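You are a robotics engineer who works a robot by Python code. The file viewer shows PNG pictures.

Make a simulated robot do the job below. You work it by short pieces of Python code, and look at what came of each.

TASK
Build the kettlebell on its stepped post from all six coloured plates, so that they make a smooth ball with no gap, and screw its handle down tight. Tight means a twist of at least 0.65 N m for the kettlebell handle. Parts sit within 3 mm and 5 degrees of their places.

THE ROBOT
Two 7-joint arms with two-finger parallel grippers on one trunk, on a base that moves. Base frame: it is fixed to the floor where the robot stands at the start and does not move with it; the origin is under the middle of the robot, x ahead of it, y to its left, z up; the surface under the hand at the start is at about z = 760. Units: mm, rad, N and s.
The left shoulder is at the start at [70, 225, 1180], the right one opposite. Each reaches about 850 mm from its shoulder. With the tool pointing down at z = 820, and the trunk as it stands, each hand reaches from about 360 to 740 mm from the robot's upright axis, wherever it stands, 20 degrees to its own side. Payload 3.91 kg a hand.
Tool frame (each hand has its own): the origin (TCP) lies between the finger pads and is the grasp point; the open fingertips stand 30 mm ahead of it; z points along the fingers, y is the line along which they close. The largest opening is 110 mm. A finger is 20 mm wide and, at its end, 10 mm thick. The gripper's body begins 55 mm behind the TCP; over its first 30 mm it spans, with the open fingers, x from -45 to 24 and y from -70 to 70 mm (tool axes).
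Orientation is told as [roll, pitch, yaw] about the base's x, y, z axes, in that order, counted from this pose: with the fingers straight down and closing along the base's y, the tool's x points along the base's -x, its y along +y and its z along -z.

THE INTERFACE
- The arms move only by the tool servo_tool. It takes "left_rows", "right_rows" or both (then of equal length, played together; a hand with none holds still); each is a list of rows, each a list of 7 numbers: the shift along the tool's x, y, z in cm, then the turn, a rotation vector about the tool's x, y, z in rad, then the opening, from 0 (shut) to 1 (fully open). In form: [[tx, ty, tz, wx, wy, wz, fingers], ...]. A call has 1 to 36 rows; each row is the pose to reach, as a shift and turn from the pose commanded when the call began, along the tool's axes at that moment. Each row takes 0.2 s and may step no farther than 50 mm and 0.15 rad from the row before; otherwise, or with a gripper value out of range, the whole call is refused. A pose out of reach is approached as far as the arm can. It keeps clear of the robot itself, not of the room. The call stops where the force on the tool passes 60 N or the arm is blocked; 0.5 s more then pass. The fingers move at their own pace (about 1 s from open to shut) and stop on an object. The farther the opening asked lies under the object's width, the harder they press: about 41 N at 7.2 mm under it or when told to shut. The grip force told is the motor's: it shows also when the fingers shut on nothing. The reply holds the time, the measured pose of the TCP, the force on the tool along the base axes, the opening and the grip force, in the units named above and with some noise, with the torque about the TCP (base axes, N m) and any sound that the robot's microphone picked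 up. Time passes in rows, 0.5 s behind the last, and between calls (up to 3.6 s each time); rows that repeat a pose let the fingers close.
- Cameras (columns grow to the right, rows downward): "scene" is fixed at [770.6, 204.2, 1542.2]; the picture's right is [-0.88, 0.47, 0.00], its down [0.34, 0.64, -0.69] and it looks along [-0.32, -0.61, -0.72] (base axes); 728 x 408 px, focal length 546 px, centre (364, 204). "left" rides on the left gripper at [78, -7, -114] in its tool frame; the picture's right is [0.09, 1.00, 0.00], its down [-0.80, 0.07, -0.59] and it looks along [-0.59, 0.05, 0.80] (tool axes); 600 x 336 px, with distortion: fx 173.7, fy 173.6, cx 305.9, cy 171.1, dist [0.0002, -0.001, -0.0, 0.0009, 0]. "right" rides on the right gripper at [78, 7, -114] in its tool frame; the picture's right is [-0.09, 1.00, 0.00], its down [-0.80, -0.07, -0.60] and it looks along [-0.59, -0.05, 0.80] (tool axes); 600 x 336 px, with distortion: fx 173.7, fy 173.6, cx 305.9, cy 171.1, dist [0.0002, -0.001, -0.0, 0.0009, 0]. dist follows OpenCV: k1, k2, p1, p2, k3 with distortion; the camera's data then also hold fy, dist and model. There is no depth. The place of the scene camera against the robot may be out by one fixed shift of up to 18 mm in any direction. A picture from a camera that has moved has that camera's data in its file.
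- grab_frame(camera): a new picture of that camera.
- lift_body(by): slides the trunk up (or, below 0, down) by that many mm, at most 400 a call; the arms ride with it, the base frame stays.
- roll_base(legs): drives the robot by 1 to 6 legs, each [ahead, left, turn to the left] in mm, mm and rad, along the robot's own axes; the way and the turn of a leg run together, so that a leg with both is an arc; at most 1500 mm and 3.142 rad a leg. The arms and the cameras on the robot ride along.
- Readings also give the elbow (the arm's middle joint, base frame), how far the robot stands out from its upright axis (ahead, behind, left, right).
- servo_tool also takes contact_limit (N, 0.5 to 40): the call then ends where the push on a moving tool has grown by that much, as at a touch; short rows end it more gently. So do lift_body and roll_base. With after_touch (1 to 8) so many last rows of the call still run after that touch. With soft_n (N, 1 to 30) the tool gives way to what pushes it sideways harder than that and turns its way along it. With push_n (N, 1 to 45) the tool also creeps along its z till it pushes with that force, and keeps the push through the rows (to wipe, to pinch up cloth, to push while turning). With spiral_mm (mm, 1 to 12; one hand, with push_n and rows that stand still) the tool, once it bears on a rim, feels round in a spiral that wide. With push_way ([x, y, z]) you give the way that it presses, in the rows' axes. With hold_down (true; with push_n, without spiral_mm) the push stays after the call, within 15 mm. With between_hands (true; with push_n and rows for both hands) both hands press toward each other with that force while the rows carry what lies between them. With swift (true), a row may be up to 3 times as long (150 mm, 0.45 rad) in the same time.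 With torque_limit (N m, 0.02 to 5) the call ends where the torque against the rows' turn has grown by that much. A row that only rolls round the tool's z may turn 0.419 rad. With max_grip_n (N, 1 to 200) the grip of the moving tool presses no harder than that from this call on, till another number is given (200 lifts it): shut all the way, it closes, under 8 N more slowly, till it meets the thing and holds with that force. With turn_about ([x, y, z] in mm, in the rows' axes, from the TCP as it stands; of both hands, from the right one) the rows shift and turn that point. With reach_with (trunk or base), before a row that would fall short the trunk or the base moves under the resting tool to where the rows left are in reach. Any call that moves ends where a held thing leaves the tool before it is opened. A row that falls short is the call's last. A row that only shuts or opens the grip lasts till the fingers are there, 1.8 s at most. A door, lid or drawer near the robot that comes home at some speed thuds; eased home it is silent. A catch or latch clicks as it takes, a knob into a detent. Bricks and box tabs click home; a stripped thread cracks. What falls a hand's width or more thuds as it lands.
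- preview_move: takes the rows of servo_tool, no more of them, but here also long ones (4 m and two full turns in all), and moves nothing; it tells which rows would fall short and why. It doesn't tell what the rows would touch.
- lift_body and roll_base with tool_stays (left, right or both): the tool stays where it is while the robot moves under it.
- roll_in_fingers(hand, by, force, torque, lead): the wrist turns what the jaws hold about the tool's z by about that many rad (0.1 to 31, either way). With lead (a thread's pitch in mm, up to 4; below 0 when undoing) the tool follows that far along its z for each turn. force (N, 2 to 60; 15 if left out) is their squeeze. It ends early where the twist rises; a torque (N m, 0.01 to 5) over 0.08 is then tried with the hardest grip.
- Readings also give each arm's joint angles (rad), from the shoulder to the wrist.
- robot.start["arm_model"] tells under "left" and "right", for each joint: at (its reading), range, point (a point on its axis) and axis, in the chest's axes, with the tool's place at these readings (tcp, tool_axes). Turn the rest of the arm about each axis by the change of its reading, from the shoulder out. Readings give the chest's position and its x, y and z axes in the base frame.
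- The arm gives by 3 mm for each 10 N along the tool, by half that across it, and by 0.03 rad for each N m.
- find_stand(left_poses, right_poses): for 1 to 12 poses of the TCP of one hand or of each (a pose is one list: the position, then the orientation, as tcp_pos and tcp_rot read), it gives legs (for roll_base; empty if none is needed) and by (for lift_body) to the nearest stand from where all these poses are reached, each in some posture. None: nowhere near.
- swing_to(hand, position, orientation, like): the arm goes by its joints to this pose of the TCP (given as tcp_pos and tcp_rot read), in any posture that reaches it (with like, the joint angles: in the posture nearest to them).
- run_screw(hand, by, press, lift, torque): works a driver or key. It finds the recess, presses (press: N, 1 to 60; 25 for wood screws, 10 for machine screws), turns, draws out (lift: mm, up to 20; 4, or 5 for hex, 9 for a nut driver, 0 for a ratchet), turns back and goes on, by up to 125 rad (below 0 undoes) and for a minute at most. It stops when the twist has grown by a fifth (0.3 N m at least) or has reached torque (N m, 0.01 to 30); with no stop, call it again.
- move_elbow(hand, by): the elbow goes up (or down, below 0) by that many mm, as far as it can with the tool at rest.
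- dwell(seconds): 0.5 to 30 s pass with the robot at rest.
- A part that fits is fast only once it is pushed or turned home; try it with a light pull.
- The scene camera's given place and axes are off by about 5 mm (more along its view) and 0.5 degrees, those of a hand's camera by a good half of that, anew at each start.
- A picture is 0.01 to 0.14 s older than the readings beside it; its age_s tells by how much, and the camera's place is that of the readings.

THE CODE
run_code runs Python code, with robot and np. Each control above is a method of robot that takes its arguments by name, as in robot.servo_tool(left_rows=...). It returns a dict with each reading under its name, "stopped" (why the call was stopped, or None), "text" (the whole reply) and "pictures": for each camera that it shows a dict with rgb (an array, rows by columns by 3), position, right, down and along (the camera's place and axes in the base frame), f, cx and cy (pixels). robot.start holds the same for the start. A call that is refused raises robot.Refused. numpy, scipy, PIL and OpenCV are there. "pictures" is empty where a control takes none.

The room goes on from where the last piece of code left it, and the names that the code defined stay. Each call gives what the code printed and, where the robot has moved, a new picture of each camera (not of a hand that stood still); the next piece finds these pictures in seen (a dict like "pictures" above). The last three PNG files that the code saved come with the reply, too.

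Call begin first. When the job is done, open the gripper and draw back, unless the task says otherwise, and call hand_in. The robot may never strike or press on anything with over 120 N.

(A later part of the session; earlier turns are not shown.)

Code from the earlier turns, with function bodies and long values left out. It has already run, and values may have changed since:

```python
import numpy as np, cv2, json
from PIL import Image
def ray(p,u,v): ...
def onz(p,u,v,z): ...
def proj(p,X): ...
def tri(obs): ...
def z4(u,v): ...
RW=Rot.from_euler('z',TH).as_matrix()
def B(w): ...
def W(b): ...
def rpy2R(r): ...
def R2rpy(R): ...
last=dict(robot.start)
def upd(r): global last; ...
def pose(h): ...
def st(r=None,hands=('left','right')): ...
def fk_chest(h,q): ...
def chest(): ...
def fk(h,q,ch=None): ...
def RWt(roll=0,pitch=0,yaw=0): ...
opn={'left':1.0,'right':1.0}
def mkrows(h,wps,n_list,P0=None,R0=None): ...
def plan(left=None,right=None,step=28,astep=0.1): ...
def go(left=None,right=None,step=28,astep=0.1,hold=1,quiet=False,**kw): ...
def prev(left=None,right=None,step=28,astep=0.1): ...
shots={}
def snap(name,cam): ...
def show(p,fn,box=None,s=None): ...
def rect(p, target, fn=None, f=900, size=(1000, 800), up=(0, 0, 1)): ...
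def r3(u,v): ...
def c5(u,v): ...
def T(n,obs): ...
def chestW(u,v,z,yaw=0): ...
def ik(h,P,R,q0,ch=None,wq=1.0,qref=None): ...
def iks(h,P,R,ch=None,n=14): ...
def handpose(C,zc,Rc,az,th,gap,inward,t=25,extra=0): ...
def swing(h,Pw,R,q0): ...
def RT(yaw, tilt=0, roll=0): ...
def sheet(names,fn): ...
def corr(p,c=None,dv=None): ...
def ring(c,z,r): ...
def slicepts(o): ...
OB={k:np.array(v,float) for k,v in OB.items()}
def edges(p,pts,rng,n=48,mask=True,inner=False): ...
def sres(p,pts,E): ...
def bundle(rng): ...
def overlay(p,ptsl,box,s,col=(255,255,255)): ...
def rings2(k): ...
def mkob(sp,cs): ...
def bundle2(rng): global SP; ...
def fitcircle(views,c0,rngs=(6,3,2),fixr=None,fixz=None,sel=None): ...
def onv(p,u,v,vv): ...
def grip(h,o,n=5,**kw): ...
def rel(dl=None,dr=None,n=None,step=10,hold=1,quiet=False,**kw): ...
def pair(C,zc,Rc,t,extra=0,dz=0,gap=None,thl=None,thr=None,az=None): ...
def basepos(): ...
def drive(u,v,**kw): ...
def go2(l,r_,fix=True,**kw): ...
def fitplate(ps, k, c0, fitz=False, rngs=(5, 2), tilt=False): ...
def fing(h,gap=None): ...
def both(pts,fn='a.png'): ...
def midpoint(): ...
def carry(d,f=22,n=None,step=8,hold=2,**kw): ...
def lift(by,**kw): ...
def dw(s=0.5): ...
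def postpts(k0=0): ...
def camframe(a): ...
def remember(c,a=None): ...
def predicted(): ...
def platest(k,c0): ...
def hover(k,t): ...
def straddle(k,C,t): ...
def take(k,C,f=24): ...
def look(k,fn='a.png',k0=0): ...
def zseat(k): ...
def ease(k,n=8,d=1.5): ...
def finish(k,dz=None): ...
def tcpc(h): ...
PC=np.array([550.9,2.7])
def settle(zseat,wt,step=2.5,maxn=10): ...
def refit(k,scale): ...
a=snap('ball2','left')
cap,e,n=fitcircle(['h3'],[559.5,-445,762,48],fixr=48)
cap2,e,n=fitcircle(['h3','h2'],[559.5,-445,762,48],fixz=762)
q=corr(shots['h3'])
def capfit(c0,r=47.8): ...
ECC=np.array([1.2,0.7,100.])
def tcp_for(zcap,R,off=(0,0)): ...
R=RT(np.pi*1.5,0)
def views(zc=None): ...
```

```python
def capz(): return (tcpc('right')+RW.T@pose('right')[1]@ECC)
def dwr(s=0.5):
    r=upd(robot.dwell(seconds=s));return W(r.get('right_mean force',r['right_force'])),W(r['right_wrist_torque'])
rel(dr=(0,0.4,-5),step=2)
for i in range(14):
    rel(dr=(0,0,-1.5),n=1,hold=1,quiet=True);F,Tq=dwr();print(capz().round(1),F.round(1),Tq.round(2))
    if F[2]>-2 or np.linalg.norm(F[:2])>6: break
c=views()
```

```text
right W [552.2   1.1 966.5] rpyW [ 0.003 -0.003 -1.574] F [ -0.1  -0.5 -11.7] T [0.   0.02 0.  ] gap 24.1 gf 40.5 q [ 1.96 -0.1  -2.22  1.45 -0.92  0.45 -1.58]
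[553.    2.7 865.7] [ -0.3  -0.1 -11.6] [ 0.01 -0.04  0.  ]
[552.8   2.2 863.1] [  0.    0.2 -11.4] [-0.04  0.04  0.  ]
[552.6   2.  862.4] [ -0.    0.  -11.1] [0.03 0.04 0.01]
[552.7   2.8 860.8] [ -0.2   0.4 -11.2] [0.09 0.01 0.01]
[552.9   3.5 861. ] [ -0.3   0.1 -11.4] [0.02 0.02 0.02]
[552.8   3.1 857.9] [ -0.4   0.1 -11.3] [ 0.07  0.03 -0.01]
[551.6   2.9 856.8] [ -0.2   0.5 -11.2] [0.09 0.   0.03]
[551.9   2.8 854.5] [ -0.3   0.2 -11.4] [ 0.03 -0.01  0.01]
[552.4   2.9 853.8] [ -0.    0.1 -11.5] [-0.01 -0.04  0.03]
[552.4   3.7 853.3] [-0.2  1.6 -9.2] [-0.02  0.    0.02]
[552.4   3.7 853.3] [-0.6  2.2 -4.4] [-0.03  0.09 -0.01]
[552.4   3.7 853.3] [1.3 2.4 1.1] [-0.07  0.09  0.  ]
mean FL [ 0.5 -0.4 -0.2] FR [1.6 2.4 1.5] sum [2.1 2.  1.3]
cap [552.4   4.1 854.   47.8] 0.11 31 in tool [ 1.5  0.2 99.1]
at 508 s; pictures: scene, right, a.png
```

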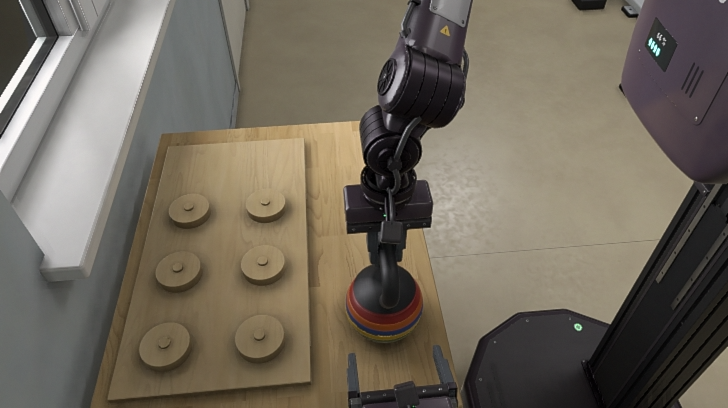

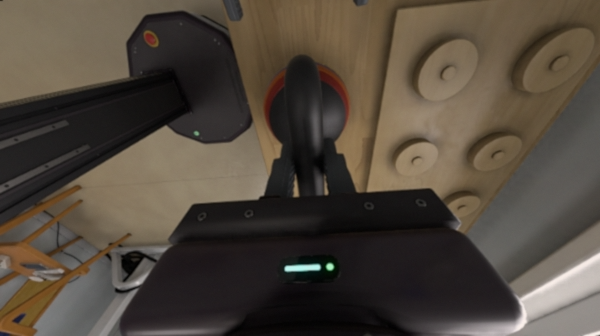

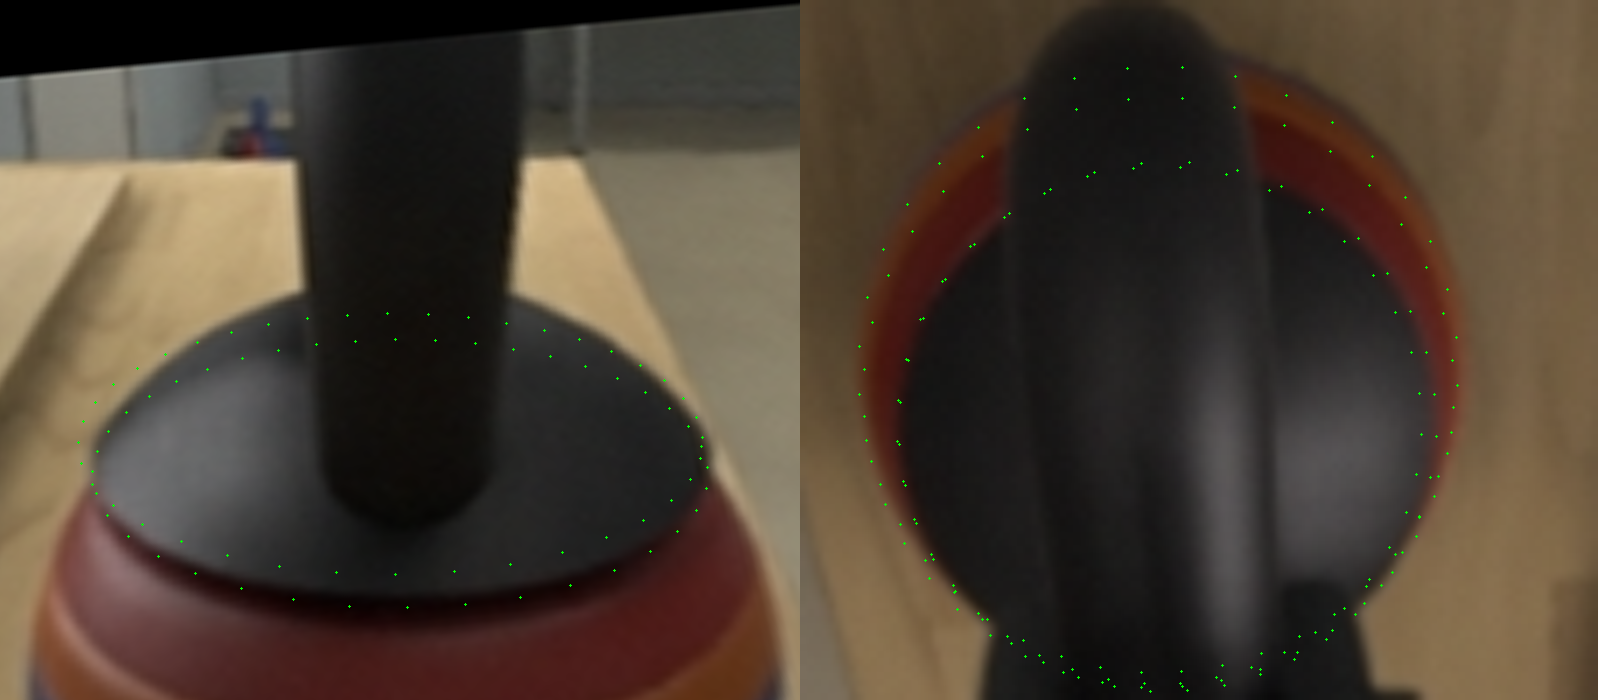

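```python
def turn(ang,dz=0.0,astep=0.12,about=(1.3,0.4,0),hold=1,**kw):
    n=max(1,int(np.ceil(abs(ang)/astep)))
    rows=[[0,0,dz/10*i/n,0,0,ang*i/n,opn['right']] for i in range(1,n+1)]
    rows+=[rows[-1]]*hold
    if about is not None: kw['turn_about']=[float(x) for x in about]
    r=upd(robot.servo_tool(right_rows=rows,**kw))
    extra=[l for l in r['text'].split('\n') if not any(l.startswith(x) for x in ('time','left_','right_','trunk travel','robot x','stands out','chest ','left joints allow','right joints allow'))]
    print('yaw',R2rpy(RW.T@pose('right')[1]).round(3),'q7',last['right_joint angles'][6],'cap',capz().round(1),'F',W(r['right_force']).round(1),'T',W(r['right_wrist_torque']).round(2),'gap',r['right_finger_gap'],extra)
    return r
for i in range(4):
    r=turn(np.pi/4,0.3,astep=0.1,torque_limit=0.35)
    if r.get('stopped') or np.linalg.norm(r['right_force'][:2])>12: break
c=views()
```

```text
yaw [ 1.000e-03 -5.000e-03 -2.355e+00] q7 -0.911 cap [551.8   3.  852.5] F [ 2.7  3.3 -0.4] T [ 0.02 -0.01  0.12] gap 24.1 []
yaw [ 5.000e-03 -2.000e-03  3.135e+00] q7 -0.208 cap [551.3   2.1 853.5] F [ 4.  -1.2  1.9] T [0.08 0.26 0.16] gap 24.1 []
yaw [0.004 0.003 2.352] q7 0.557 cap [552.1   1.6 852.1] F [ 1.8 -3.4  2.7] T [ 0.07 -0.01  0.06] gap 24.1 []
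yaw [1.000e-03 6.000e-03 1.569e+00] q7 1.318 cap [551.4   1.8 852.1] F [-1.8 -3.8  3.4] T [ 0.09 -0.11  0.13] gap 24.1 []
mean FL [-0.  -0.   0.5] FR [-2.1 -3.4  3.2] sum [-2.1 -3.4  3.7]
cap [552.4   2.5 853.5  47.8] 0.06 32 in tool [ 0.3  0.1 99.2]
at 516 s; pictures: scene, right, a.png
```

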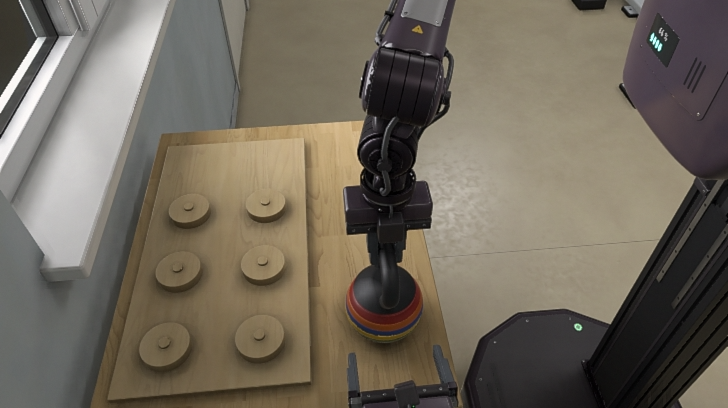

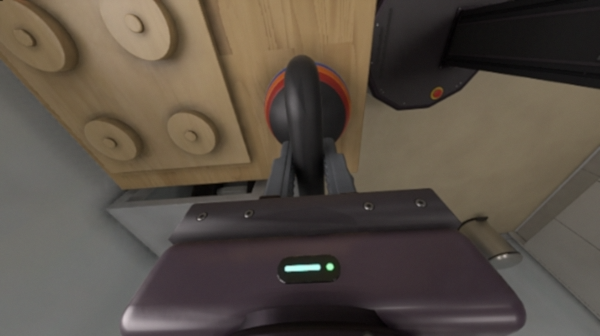

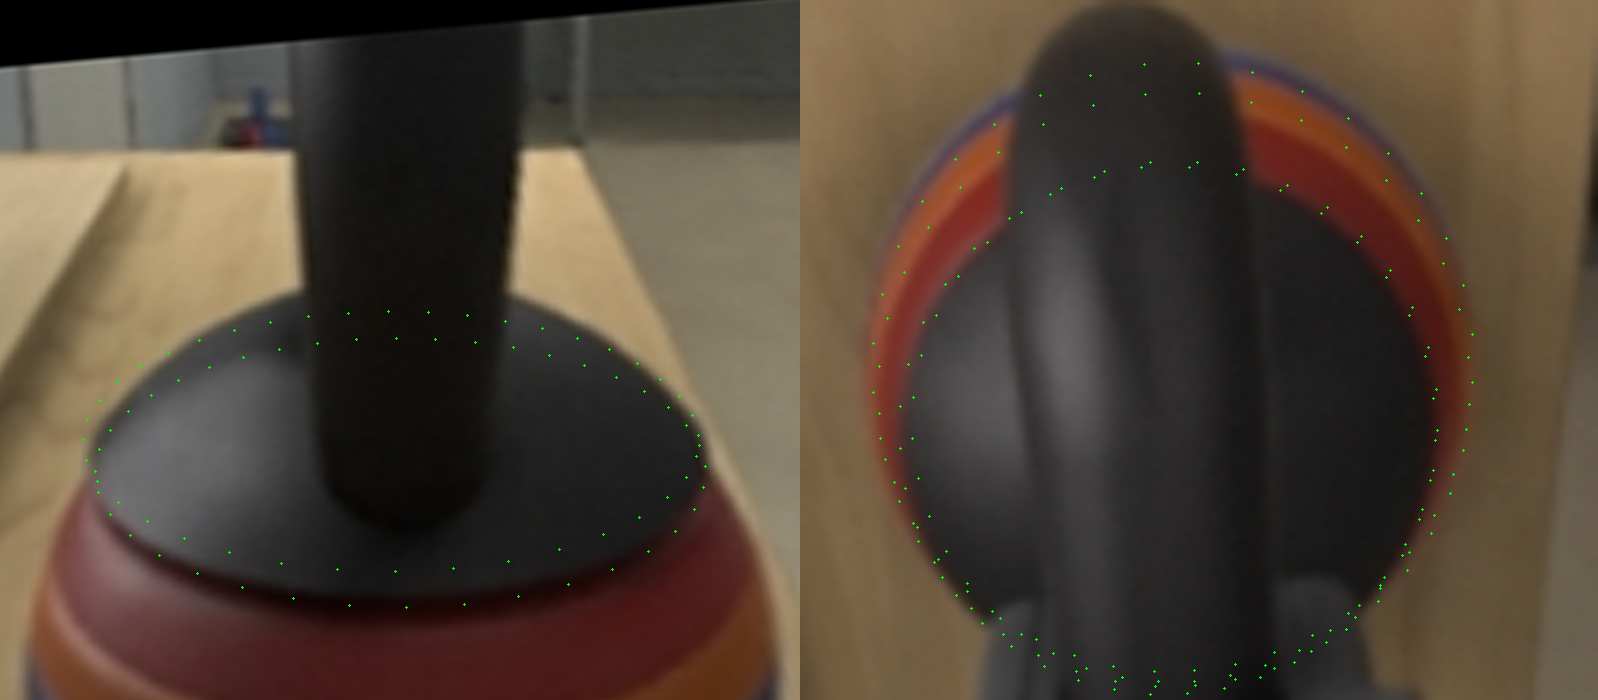

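```python
for i in range(2):
    r=turn(0.72,0.2,astep=0.1,about=(0.8,0.3,0),torque_limit=0.35)
    if r.get('stopped') or np.linalg.norm(r['right_force'][:2])>12: break
z0=capz();print(dwr())
for i in range(4):
    rel(dr=(0,0,2),n=2,hold=1,quiet=True);F,Tq=dwr();print('pull',capz().round(1),F.round(1))
    if F[2]<-17: break
rel(dr=(0,0,-2*(i+1)+1),n=4,hold=1,quiet=True);print(dwr(),capz().round(1))
```

```text
yaw [-0.001  0.007  0.849] q7 2.056 cap [550.7   2.9 851.5] F [-0.3 -3.5  0.6] T [0.09 0.21 0.08] gap 24.1 []
yaw [-0.003  0.003  0.131] q7 2.74 cap [550.5   2.8 851.3] F [-2.9 -0.6  1.1] T [-0.05 -0.07  0.09] gap 24.1 []
(array([-3.40306888, -0.82602797,  2.05      ]), array([ 0.02905325, -0.09620763,  0.1       ]))
pull [550.6   2.8 851.3] [-1.8 -1.  -4.1]
pull [550.4   2.8 851.3] [-3.6 -0.3 -8.2]
pull [550.4   2.8 851.3] [ -1.9  -0.1 -17.8]
(array([-2.97420858, -1.86066745, -6.45      ]), array([-0.02005534, -0.02996303,  0.        ])) [550.4   2.8 851.3]
at 526 s; pictures: scene, right
```

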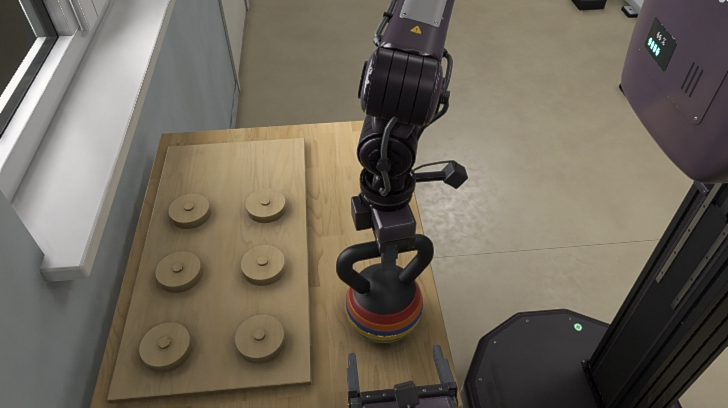

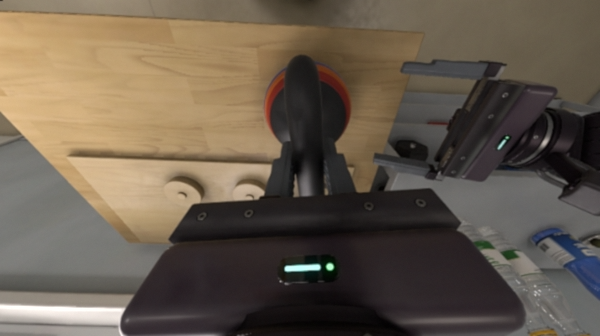

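```python
def regrip(back=np.pi):
    rel(dr=(0,0,-1.5),n=1,hold=1,quiet=True)
    grip('right',0.5,4)
    yaw=R2rpy(RW.T@pose('right')[1])[2];P=tcpc('right');print('released at',P.round(1),round(yaw,3))
    AX=np.array([551.2,2.8])
    rel(dr=(0,0,54),step=18,quiet=True)
    R1=RT(yaw+back/2);R2=RT(yaw+back)
    go(right=[((*AX,P[2]+54),R1),((*AX,P[2]+54),R2)],astep=0.105,quiet=True)
    go(right=((*AX,P[2]+12),R2),step=14,contact_limit=8,quiet=True)
    go(right=((*AX,P[2]),R2),step=6,hold=2,quiet=True)
    return grip('right',0.0,5)
r=regrip();print(dwr())
for i in range(4):
    r=turn(np.pi/4,0.28,astep=0.08,about=(0,0,0),torque_limit=0.3)
    if r.get('stopped') or np.linalg.norm(r['right_force'][:2])>12: break
c=views()
```

```text
right W [551.5   3.2 951.5] rpyW [-0.005  0.004  0.129] F [-0.4 -0.3  0. ] T [-0.01 -0.01 -0.03] gap 55.3 gf 0.2 q [ 1.65 -0.   -1.87  1.32 -1.3   0.15  2.76]
released at [551.2   3.2 951.6] 0.129
  >> ["right joints allow a turn about the tool's z of: [3.316, -1.396]"]
  >> ["right joints allow a turn about the tool's z of: [3.491, -3.142]"]
  >> ["right joints allow a turn about the tool's z of: [3.491, -3.142]"]
right W [551.6   2.9 952.2] rpyW [ 0.     0.    -3.008] F [-0.2  1.4  1.7] T [-0.16 -0.01 -0.01] gap 24.1 gf 41.6 q [ 1.92 -0.11 -2.24  1.43 -0.91  0.43 -0.15]
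(array([0.01297698, 1.19613193, 2.4       ]), array([-0.11085423, -0.04594932,  0.        ]))
yaw [1.000e-03 0.000e+00 2.492e+00] q7 0.517 cap [551.7   2.  852.9] F [0.4 2.4 0.1] T [ 0.04 -0.04  0.1 ] gap 24.1 []
yaw [1.000e-03 0.000e+00 1.712e+00] q7 1.213 cap [551.1   2.2 851.9] F [1.1 4.8 1.4] T [-0.01 -0.04  0.08] gap 24.1 []
yaw [ 0.    -0.001  0.927] q7 1.997 cap [551.6   2.7 852.1] F [ 3.4  5.7 -0.1] T [0.03 0.07 0.09] gap 24.1 []
yaw [ 0.004 -0.004  0.14 ] q7 2.747 cap [551.3   4.7 851.6] F [5.  2.8 0.7] T [-0.01  0.01  0.09] gap 24.1 []
mean FL [-0.2  0.   0.1] FR [4.9 2.8 0.1] sum [4.7 2.8 0.3]
cap [551.3   3.9 852.   47.8] 0.07 30 in tool [  1.9  -0.7 100.4]
at 552 s; pictures: scene, a.png
```

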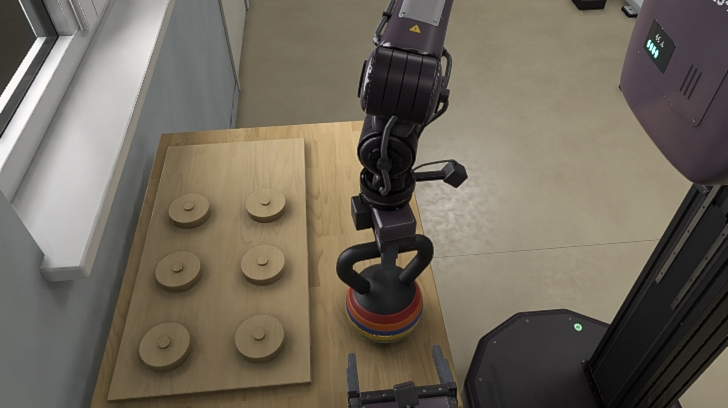

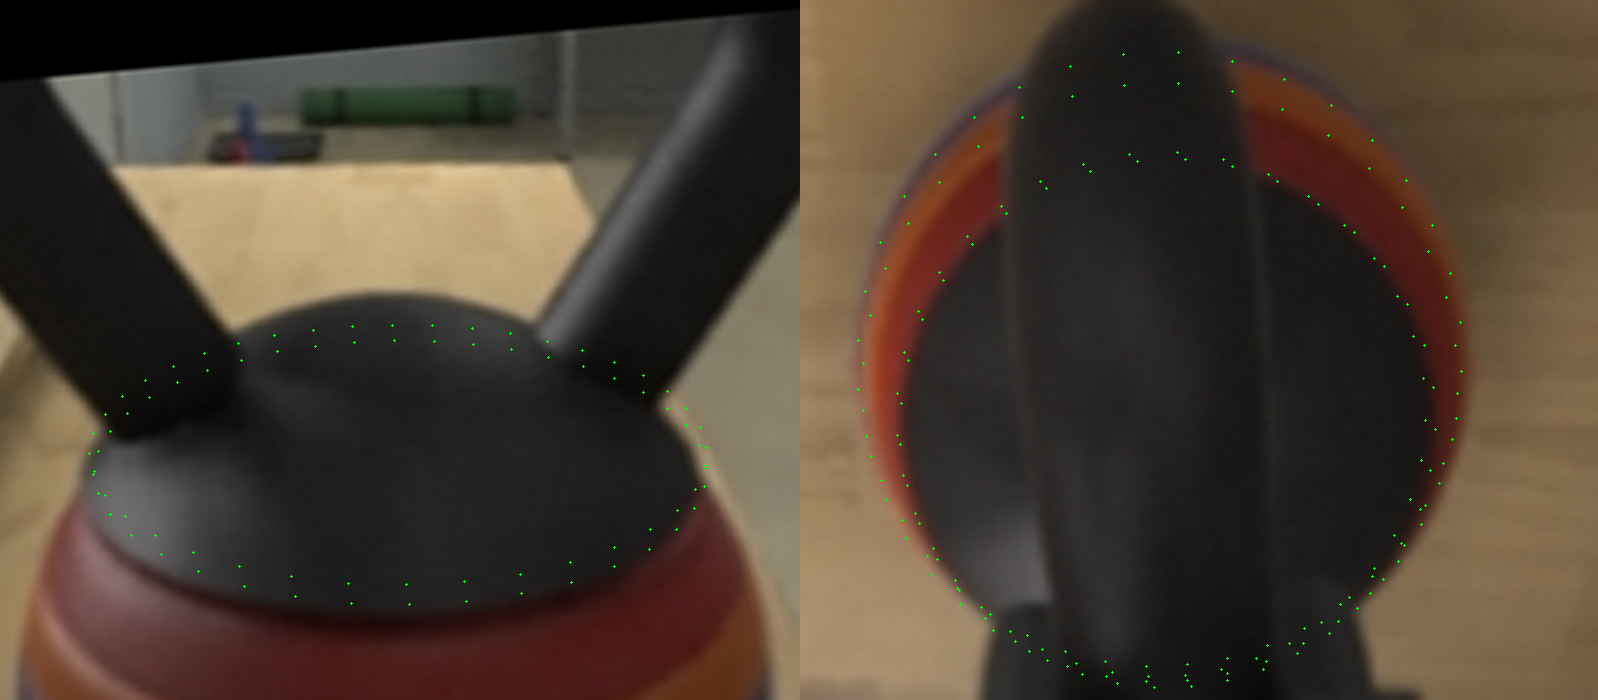

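```python
def stroke():
    for i in range(4):
        r=turn(np.pi/4,0.25,astep=0.06,about=(0.3,0,0),torque_limit=0.25)
        if r.get('stopped') or np.linalg.norm(r['right_force'][:2])>14 or W(r['right_wrist_torque'])[2]>0.3: return True
    return False
for k in range(2):
    regrip();print(dwr())
    if stroke(): break
c=views()
```

```text
right W [552.1   3.5 951.1] rpyW [ 0.002 -0.002  0.138] F [0.6 0.8 0.7] T [ 0.01 -0.03  0.02] gap 55.1 gf 0.1 q [ 1.65  0.   -1.86  1.32 -1.31  0.14  2.74]
released at [553.2   4.2 951.6] 0.138
  >> ["right joints allow a turn about the tool's z of: [3.316, -1.571]"]
  >> ["right joints allow a turn about the tool's z of: [3.491, -3.142]"]
  >> ["right joints allow a turn about the tool's z of: [3.491, -3.142]"]
right W [549.7   2.5 953.8] rpyW [-0.004  0.005 -3.   ] F [-1.3 -2.8  1.4] T [ 0.02 -0.07  0.08] gap 24.1 gf 40.9 q [ 1.92 -0.11 -2.23  1.44 -0.91  0.43 -0.15]
(array([-1.24626028, -2.97385866,  2.24      ]), array([ 0.05992607, -0.04011068,  0.01      ]))
yaw [-2.000e-03  1.000e-03  2.505e+00] q7 0.508 cap [552.1   2.6 852.6] F [-1.  -2.1  2.1] T [-0.   -0.04  0.09] gap 24.1 []
yaw [-3.000e-03  1.000e-03  1.719e+00] q7 1.204 cap [551.4   2.8 853.1] F [0.4 0.1 1.6] T [-0.25 -0.    0.05] gap 24.1 []
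yaw [0.001 0.001 0.93 ] q7 1.995 cap [550.4   3.8 852.6] F [ 2.9 -0.9  2.9] T [-0.07 -0.05  0.14] gap 24.1 []
yaw [-0.001  0.     0.145] q7 2.731 cap [551.6   3.6 852.6] F [ 2.7 -4.9  2.9] T [ 0.1  -0.03  0.12] gap 24.1 []
right W [553.7   2.3 953. ] rpyW [-0.003  0.     0.143] F [-0.1 -0.2  0.2] T [ 0.03 -0.01 -0.03] gap 55.3 gf 0.0 q [ 1.65  0.   -1.86  1.31 -1.31  0.14  2.73]
released at [553.1   2.5 953.1] 0.143
  >> ["right joints allow a turn about the tool's z of: [3.316, -1.571]"]
  >> ["right joints allow a turn about the tool's z of: [3.491, -3.142]"]
  >> ["right joints allow a turn about the tool's z of: [3.491, -3.142]"]
right W [550.1   2.2 953.5] rpyW [ 0.    -0.008 -3.001] F [ 1.5 -2.   0. ] T [-0.01  0.02 -0.04] gap 24.0 gf 41.1 q [ 1.94 -0.12 -2.25  1.43 -0.89  0.46 -0.14]
(array([ 1.65327566, -1.97767025, -0.17      ]), array([ 0.00224948, -0.03154267, -0.04      ]))
yaw [ 2.000e-03 -9.000e-03  2.505e+00] q7 0.513 cap [550.8   2.5 853.4] F [-1.8  2.4 -0.1] T [ 0.07 -0.02  0.07] gap 24.0 []
yaw [ 1.000e-03 -7.000e-03  1.719e+00] q7 1.218 cap [551.2   3.7 853. ] F [0.7 2.8 0.7] T [0.02 0.05 0.06] gap 24.0 []
yaw [ 0.004 -0.001  0.934] q7 1.977 cap [551.3   3.2 852.6] F [ 2.3  3.9 -0.3] T [-0.02 -0.05  0.07] gap 24.0 []
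yaw [0.006 0.003 0.147] q7 2.763 cap [550.5   3.6 852.8] F [3.  0.3 0. ] T [ 0.09 -0.04  0.12] gap 24.0 []
mean FL [-0.1  0.2  0.2] FR [ 3.6 -0.6  0.1] sum [ 3.6 -0.4  0.2]
cap [550.7   1.9 850.2  47.8] 0.12 31 in tool [  1.3  -1.  102.8]
at 608 s; pictures: scene, a.png
```

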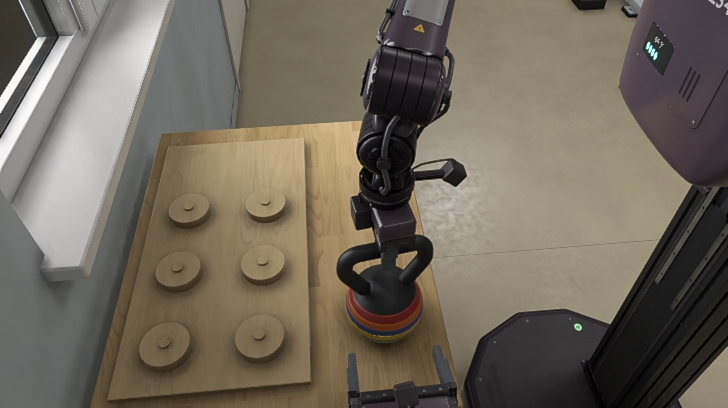

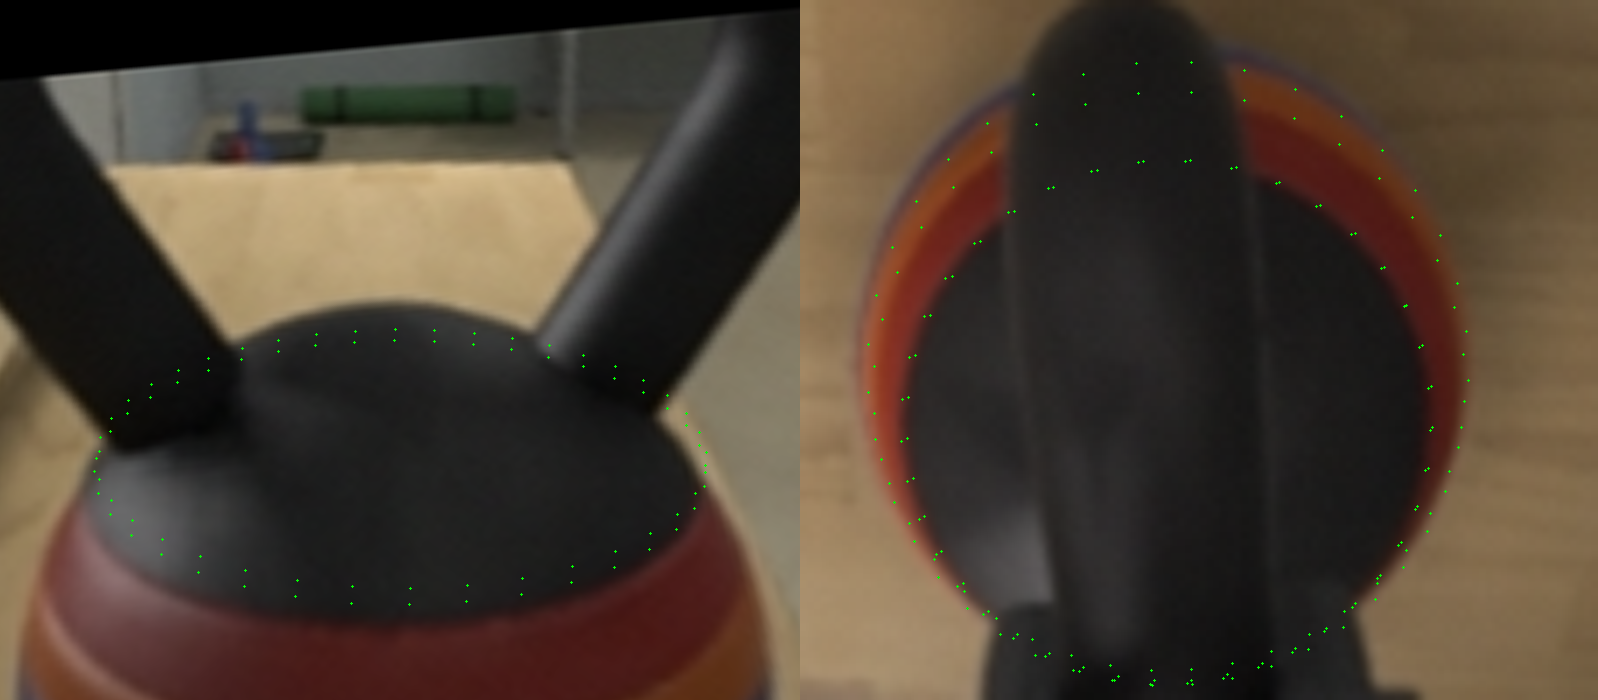

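```python
def regrip(back=np.pi,zt=950.0):
    grip('right',0.5,4)
    yaw=R2rpy(RW.T@pose('right')[1])[2];P=tcpc('right');print('released at',P.round(1),round(yaw,3))
    AX=np.array([551.4,2.9])
    rel(dr=(0,0,54),step=18,quiet=True)
    R1=RT(yaw+back/2);R2=RT(yaw+back)
    go(right=[((*AX,zt+55),R1),((*AX,zt+55),R2)],astep=0.105,quiet=True)
    go(right=((*AX,zt+12),R2),step=14,contact_limit=8,quiet=True)
    go(right=((*AX,zt),R2),step=6,hold=2,quiet=True)
    return grip('right',0.0,5)
regrip();print(dwr())
for i in range(8):
    r=turn(np.pi/8,0.1,astep=0.04,about=(0.3,0,0),torque_limit=0.2)
    if r.get('stopped') or np.linalg.norm(r['right_force'][:2])>14 or W(r['right_wrist_torque'])[2]>0.3: break
print(dwr())
```

```text
right W [551.2   2.2 952.1] rpyW [0.004 0.005 0.147] F [-0.  -0.2 -0.3] T [ 0.02 -0.    0.  ] gap 54.8 gf 0.1 q [ 1.7  -0.   -1.91  1.34 -1.26  0.2   2.76]
released at [552.    2.9 952.6] 0.147
  >> ["right joints allow a turn about the tool's z of: [3.316, -1.571]"]
  >> ["right joints allow a turn about the tool's z of: [3.491, -3.142]"]
  >> ["right joints allow a turn about the tool's z of: [3.491, -3.142]"]
right W [552.3   2.4 952.3] rpyW [ 6.000e-03 -2.000e-03 -2.999e+00] F [-0.1 -3.  -0.1] T [0.01 0.02 0.05] gap 23.8 gf 41.4 q [ 1.93 -0.12 -2.23  1.42 -0.92  0.44 -0.16]
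(array([-0.22679728, -3.2657408 , -0.16      ]), array([-0.01081749, -0.02613392,  0.04      ]))
yaw [5.000e-03 1.000e-03 2.896e+00] q7 0.166 cap [553.7   1.5 851.8] F [-0.5 -3.3  3.1] T [-0.18  0.27  0.11] gap 23.8 []
yaw [6.000e-03 1.000e-03 2.501e+00] q7 0.503 cap [5.529e+02 4.000e-01 8.517e+02] F [-0.1 -3.1 -0.1] T [-0.22 -0.02  0.1 ] gap 23.8 []
yaw [0.004 0.004 2.11 ] q7 0.862 cap [5.522e+02 2.000e-01 8.518e+02] F [-0.2 -4.6  2.5] T [-0.1   0.29  0.09] gap 23.8 []
yaw [0.003 0.004 1.718] q7 1.211 cap [5.51e+02 7.00e-01 8.51e+02] F [ 0.9 -5.6  2.5] T [0.08 0.28 0.12] gap 23.8 []
yaw [0.002 0.004 1.324] q7 1.607 cap [551.    1.6 850.5] F [-2.5 -4.9  2.7] T [0.13 0.21 0.06] gap 23.8 []
yaw [-0.002  0.005  0.929] q7 1.983 cap [549.9   1.7 850.4] F [-3.9 -4.7  2.9] T [-0.16 -0.04  0.08] gap 23.8 []
yaw [-0.004  0.003  0.542] q7 2.365 cap [549.5   3.2 851.5] F [-5.6 -4.6  2.9] T [-0.1  -0.03  0.12] gap 23.8 []
yaw [-0.004  0.001  0.15 ] q7 2.749 cap [550.2   3.6 851.5] F [-4.8 -4.5  3.2] T [-0.23  0.04  0.08] gap 23.8 []
(array([-5.82851503, -3.35770942,  3.15      ]), array([-0.2039026 , -0.03039293,  0.08      ]))
at 641 s; pictures: scene
```

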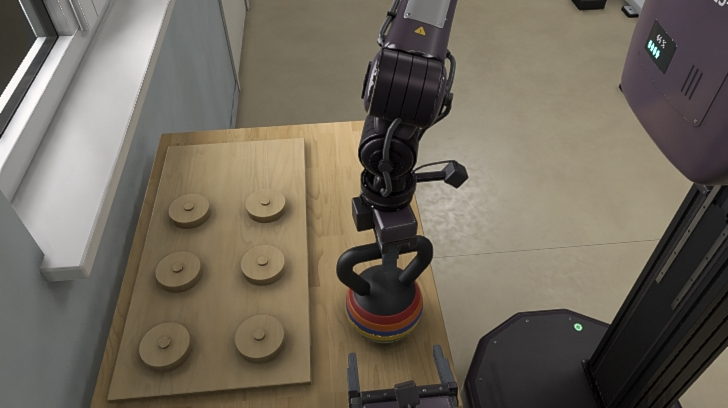

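```python
a=snap('sideA','left')
regrip();print(dwr())
for i in range(8):
    r=turn(np.pi/8,0.1,astep=0.04,about=(0.3,0,0),torque_limit=0.2)
    if r.get('stopped') or np.linalg.norm(r['right_force'][:2])>14 or W(r['right_wrist_torque'])[2]>0.3: break
print(dwr())
b=snap('sideB','left')
Image.fromarray(np.hstack([rect(corr(x),(*PC,840),f=1500,size=(850,850))['rgb'] for x in(a,b)])).save('a.png')
```

```text
right W [551.1   2.7 951.8] rpyW [-0.004  0.003  0.148] F [0.2 0.2 0.5] T [ 0.02 -0.03  0.  ] gap 55.2 gf 0.1 q [ 1.68 -0.01 -1.9   1.33 -1.28  0.18  2.75]
released at [551.7   3.6 951.7] 0.148
  >> ["right joints allow a turn about the tool's z of: [3.316, -1.571]"]
  >> ["right joints allow a turn about the tool's z of: [3.491, -3.142]"]
  >> ["right joints allow a turn about the tool's z of: [3.491, -3.142]"]
right W [553.    4.2 950.4] rpyW [-0.006  0.004 -2.987] F [ 1.9 -0.3  1.8] T [ 0.04 -0.04 -0.01] gap 23.7 gf 41.1 q [ 1.92 -0.1  -2.22  1.43 -0.92  0.43 -0.18]
(array([ 2.8270128 , -0.78752692,  2.15      ]), array([ 0.01914555, -0.04618926,  0.01      ]))
yaw [-0.005  0.003  2.905] q7 0.154 cap [554.7   2.5 850.8] F [ 0.2 -2.1  2.1] T [0.05 0.01 0.13] gap 23.7 []
yaw [-3.000e-03  2.000e-03  2.512e+00] q7 0.49 cap [553.    1.9 850.8] F [-0.9 -3.7  0.4] T [ 0.09 -0.03  0.14] gap 23.7 []
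yaw [-0.003  0.004  2.121] q7 0.838 cap [5.528e+02 7.000e-01 8.506e+02] F [ 0.7 -6.   2.8] T [ 0.12 -0.    0.09] gap 23.7 []
yaw [-0.003  0.005  1.722] q7 1.194 cap [552.   -0.  850.5] F [-2.7 -5.9  3.1] T [0.17 0.07 0.13] gap 23.7 []
yaw [-4.000e-03  1.000e-03  1.515e+00] q7 1.401 cap [5.514e+02 5.000e-01 8.504e+02] F [-2.2 -1.1 -0.1] T [-0.08 -0.12 -0.14] gap 23.7 ['stopped in row 6 (right hand): the torque grew by the amount asked; the commanded pose is now the measured one']
(array([-1.46594921, -1.13806543,  0.36      ]), array([-0.02862335, -0.08763963, -0.3       ]))
at 670 s; pictures: scene, right, a.png
```

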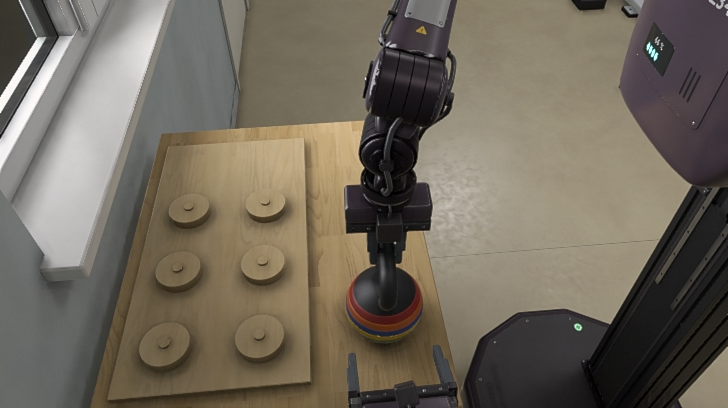

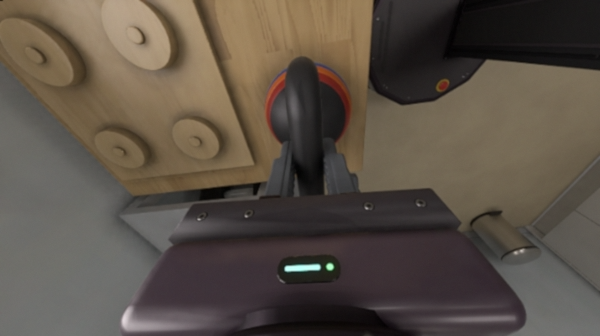

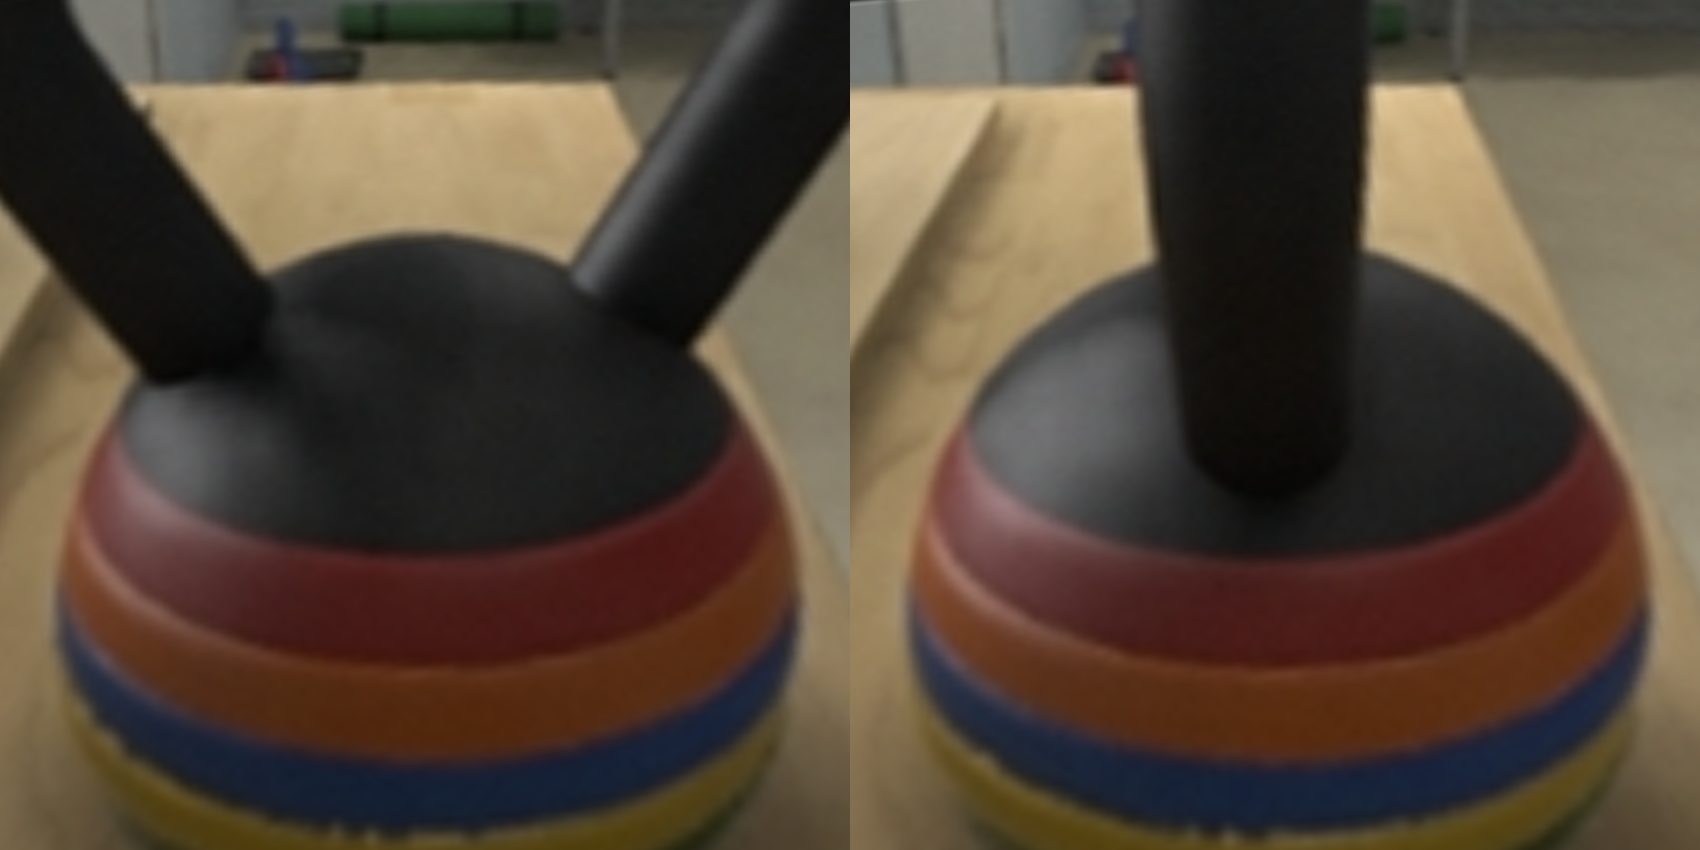

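```python
def tq():
    r=upd(robot.dwell(seconds=0.5));return W(r['right_wrist_torque'])[2]
for i in range(20):
    upd(robot.servo_tool(right_rows=[[0,0,0,0,0,0.008,0.0],[0,0,0,0,0,0.015,0.0],[0,0,0,0,0,0.015,0.0]]))
    t=np.mean([W(last['right_wrist_torque'])[2],tq()])
    print(i,'yaw',R2rpy(RW.T@pose('right')[1])[2].round(3),'q7',last['right_joint angles'][6],'T',round(t,2),'gap',last['right_finger_gap'],'F',W(last['right_force']).round(1),[l for l in last['text'].split('\n') if 'sound' in l or 'hear' in l])
    if t>0.92: break
```

```text
0 yaw 1.515 q7 1.4 T 0.27 gap 23.7 F [-1.2 -1.4  1.5] []
1 yaw 1.506 q7 1.407 T 0.29 gap 23.7 F [-0.3 -1.6  1.6] []
2 yaw 1.491 q7 1.421 T 0.4 gap 23.7 F [-1.1 -1.4  1.8] []
3 yaw 1.477 q7 1.461 T 0.42 gap 23.7 F [-0.4 -1.6  2.8] []
4 yaw 1.462 q7 1.475 T 0.42 gap 23.7 F [-0.8 -1.5 -0.5] []
5 yaw 1.448 q7 1.485 T 0.48 gap 23.7 F [-0.5 -0.5  0.1] []
6 yaw 1.434 q7 1.499 T 0.45 gap 23.7 F [-0.8 -1.4 -0.1] []
7 yaw 1.42 q7 1.511 T 0.44 gap 23.7 F [-0.3 -1.   0.7] []
8 yaw 1.405 q7 1.522 T 0.5 gap 23.7 F [-1.7 -0.9 -0.3] []
9 yaw 1.382 q7 1.545 T 0.42 gap 23.7 F [-0.4 -0.3  0.8] []
10 yaw 1.377 q7 1.552 T 0.57 gap 23.7 F [ 0.1 -1.4  0.1] []
11 yaw 1.366 q7 1.56 T 0.58 gap 23.7 F [-0.2 -1.  -0.2] []
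12 yaw 1.348 q7 1.576 T 0.64 gap 23.7 F [-0.7 -1.3  0.5] []
13 yaw 1.335 q7 1.588 T 0.61 gap 23.7 F [-0.5 -0.7  0.3] []
14 yaw 1.324 q7 1.599 T 0.71 gap 23.7 F [-0.9 -0.7  0. ] []
15 yaw 1.306 q7 1.616 T 0.61 gap 23.7 F [0.1 2.1 0.4] []
16 yaw 1.285 q7 1.632 T 0.64 gap 23.7 F [-0.2  0.  -0.4] []
17 yaw 1.28 q7 1.637 T 0.78 gap 23.7 F [ 0.2 -1.6 -0.3] []
18 yaw 1.257 q7 1.658 T 0.63 gap 23.7 F [-0.1 -1.   0.4] []
19 yaw 1.245 q7 1.667 T 0.76 gap 23.7 F [-3.4 -0.7  1.7] []
at 694 s; pictures: scene, right
```

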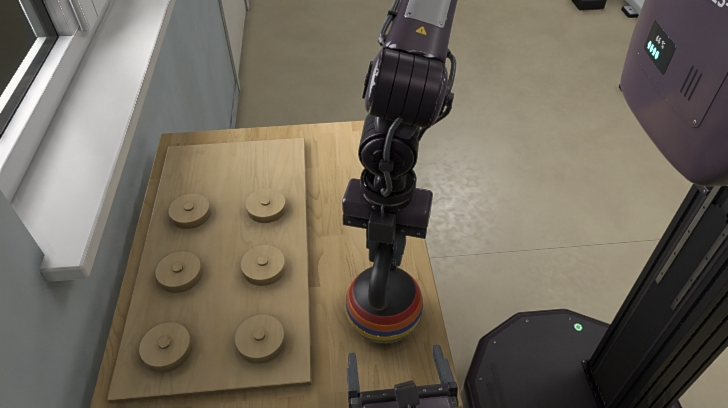

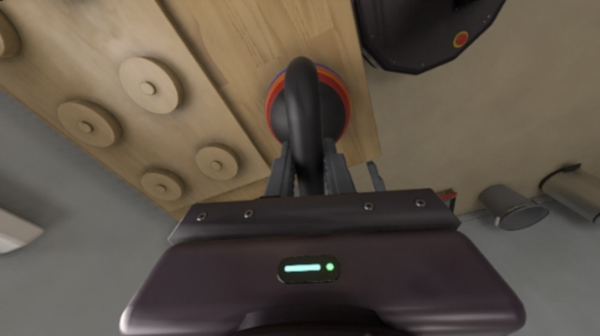

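```python
for i in range(12):
    r=upd(robot.servo_tool(right_rows=[[0,0,0,0,0,0.01,0.0],[0,0,0,0,0,0.02,0.0],[0,0,0,0,0,0.02,0.0]]))
    t=np.mean([W(last['right_wrist_torque'])[2],tq(),tq()])
    ex=[l for l in r['text'].split('\n') if not any(l.startswith(x) for x in ('time','left_','right_','trunk travel','robot x','stands out','chest ','left joints allow','right joints allow'))]
    print(i,'yaw',R2rpy(RW.T@pose('right')[1])[2].round(3),'T',round(t,2),'gap',last['right_finger_gap'],'F',W(last['right_force']).round(1),ex)
    if t>0.97 or ex: break
```

```text
0 yaw 1.232 T 0.86 gap 23.7 F [-0.9 -1.1 -0.3] []
1 yaw 1.205 T 0.84 gap 23.7 F [-3.5 -0.4 -1. ] []
2 yaw 1.192 T 0.84 gap 23.7 F [ 0.3 -0.8  2.4] []
3 yaw 1.171 T 0.93 gap 24.1 F [-3.  -1.6 -0.5] []
4 yaw 1.151 T 0.88 gap 24.1 F [-2.9 -0.6  1.9] []
5 yaw 1.133 T 0.99 gap 24.1 F [0.6 2.1 0.1] []
at 705 s; pictures: scene, right
```

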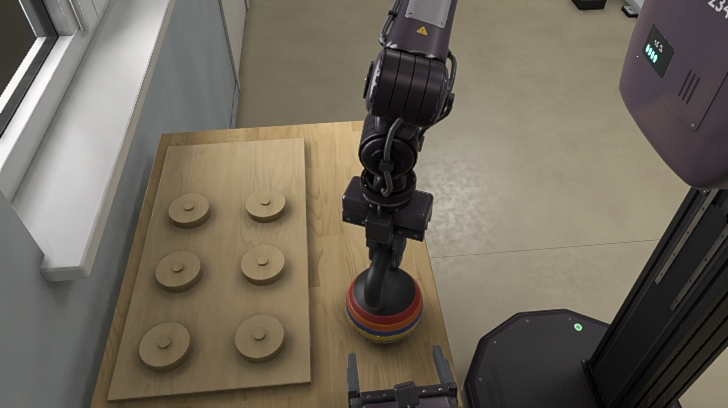

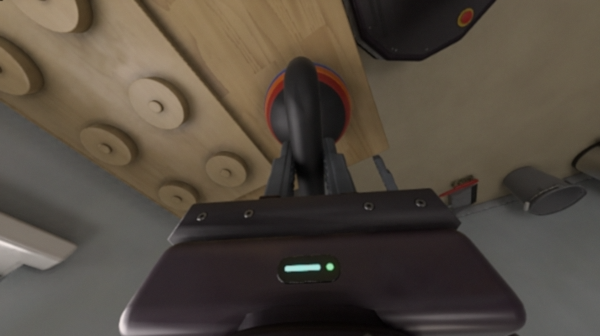

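```python
grip('right',0.6,6)
rel(dr=(0,0,70),step=14)
go(right=((540,-230,1030),RT(np.pi/2,-0.3),1.0))
go(left=((551,185,822),RT(np.pi/2,1.42),1.0),step=10)
a=snap('endL','left');print(W(a['position']))
go(right=((551,-190,900),RT(np.pi/2,-0.75),1.0),step=15)
go(right=((551,-170,850),RT(np.pi/2,-0.9),1.0),step=10)
b=snap('endR','right');print(W(b['position']))
Image.fromarray(np.hstack([rect(corr(x),(*PC,850),f=1100,size=(800,900))['rgb'] for x in(a,b)])).save('a.png')
show(snap('endS','scene'),'b.png',(310,220,460,370),7)
```

```text
right W [552.9   1.2 949.9] rpyW [ 1.000e-03 -2.000e-03  1.103e+00] F [-0.   0.6 -0.2] T [-0.01 -0.04 -0.01] gap 65.8 gf 0.0 q [ 1.7   0.   -1.92  1.35 -1.25  0.2   1.81]
right W [ 552.4    3.4 1018.9] rpyW [ 1.000e-03 -4.000e-03  1.103e+00] F [-0.3 -0.6 -0.3] T [-0.01  0.01  0.03] gap 65.8 gf 0.0 q [ 1.92 -0.   -1.96  1.42 -1.23  0.39  1.88]
right W [ 539.7 -231.1 1031.4] rpyW [-0.006 -0.295  1.573] F [-0.4 -0.6 -0.3] T [-0.04  0.01  0.01] gap 110.0 gf 0.1 q [ 2.06  0.88 -2.13  1.89 -1.06  0.4   1.01]
  >> ["right joints allow a turn about the tool's z of: [2.094, -4.189]"]
left W [552.4 183.4 820.6] rpyW [0.006 1.419 1.576] F [-0.6 -0.  -0.3] T [0.01 0.   0.02] gap 109.8 gf 0.0 q [ 0.84  0.82 -1.71  0.92  0.01  1.36 -2.39]
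  >> ["left joints allow a turn about the tool's z of: [1.571, -5.411]"]
[558.6864205  283.86160985 914.8       ]
right W [ 550.  -190.6  901. ] rpyW [ 0.003 -0.751  1.573] F [-0.8  1.1 -0.8] T [0.04 0.02 0.01] gap 110.0 gf 0.0 q [ 1.6   0.91 -2.15  1.67 -0.47  0.5   0.86]
  >> ["right joints allow a turn about the tool's z of: [2.443, -4.014]"]
right W [ 552.1 -169.9  849.9] rpyW [ 0.002 -0.897  1.571] F [-0.1 -0.4  0.1] T [ 0.01  0.03 -0.01] gap 110.0 gf 0.1 q [ 1.37  0.84 -2.1   1.5  -0.27  0.59  0.82]
  >> ["right joints allow a turn about the tool's z of: [2.618, -4.014]"]
[ 544.52721214 -306.66710818  859.4       ]
at 717 s; pictures: scene, right, left, a.png, b.png
```

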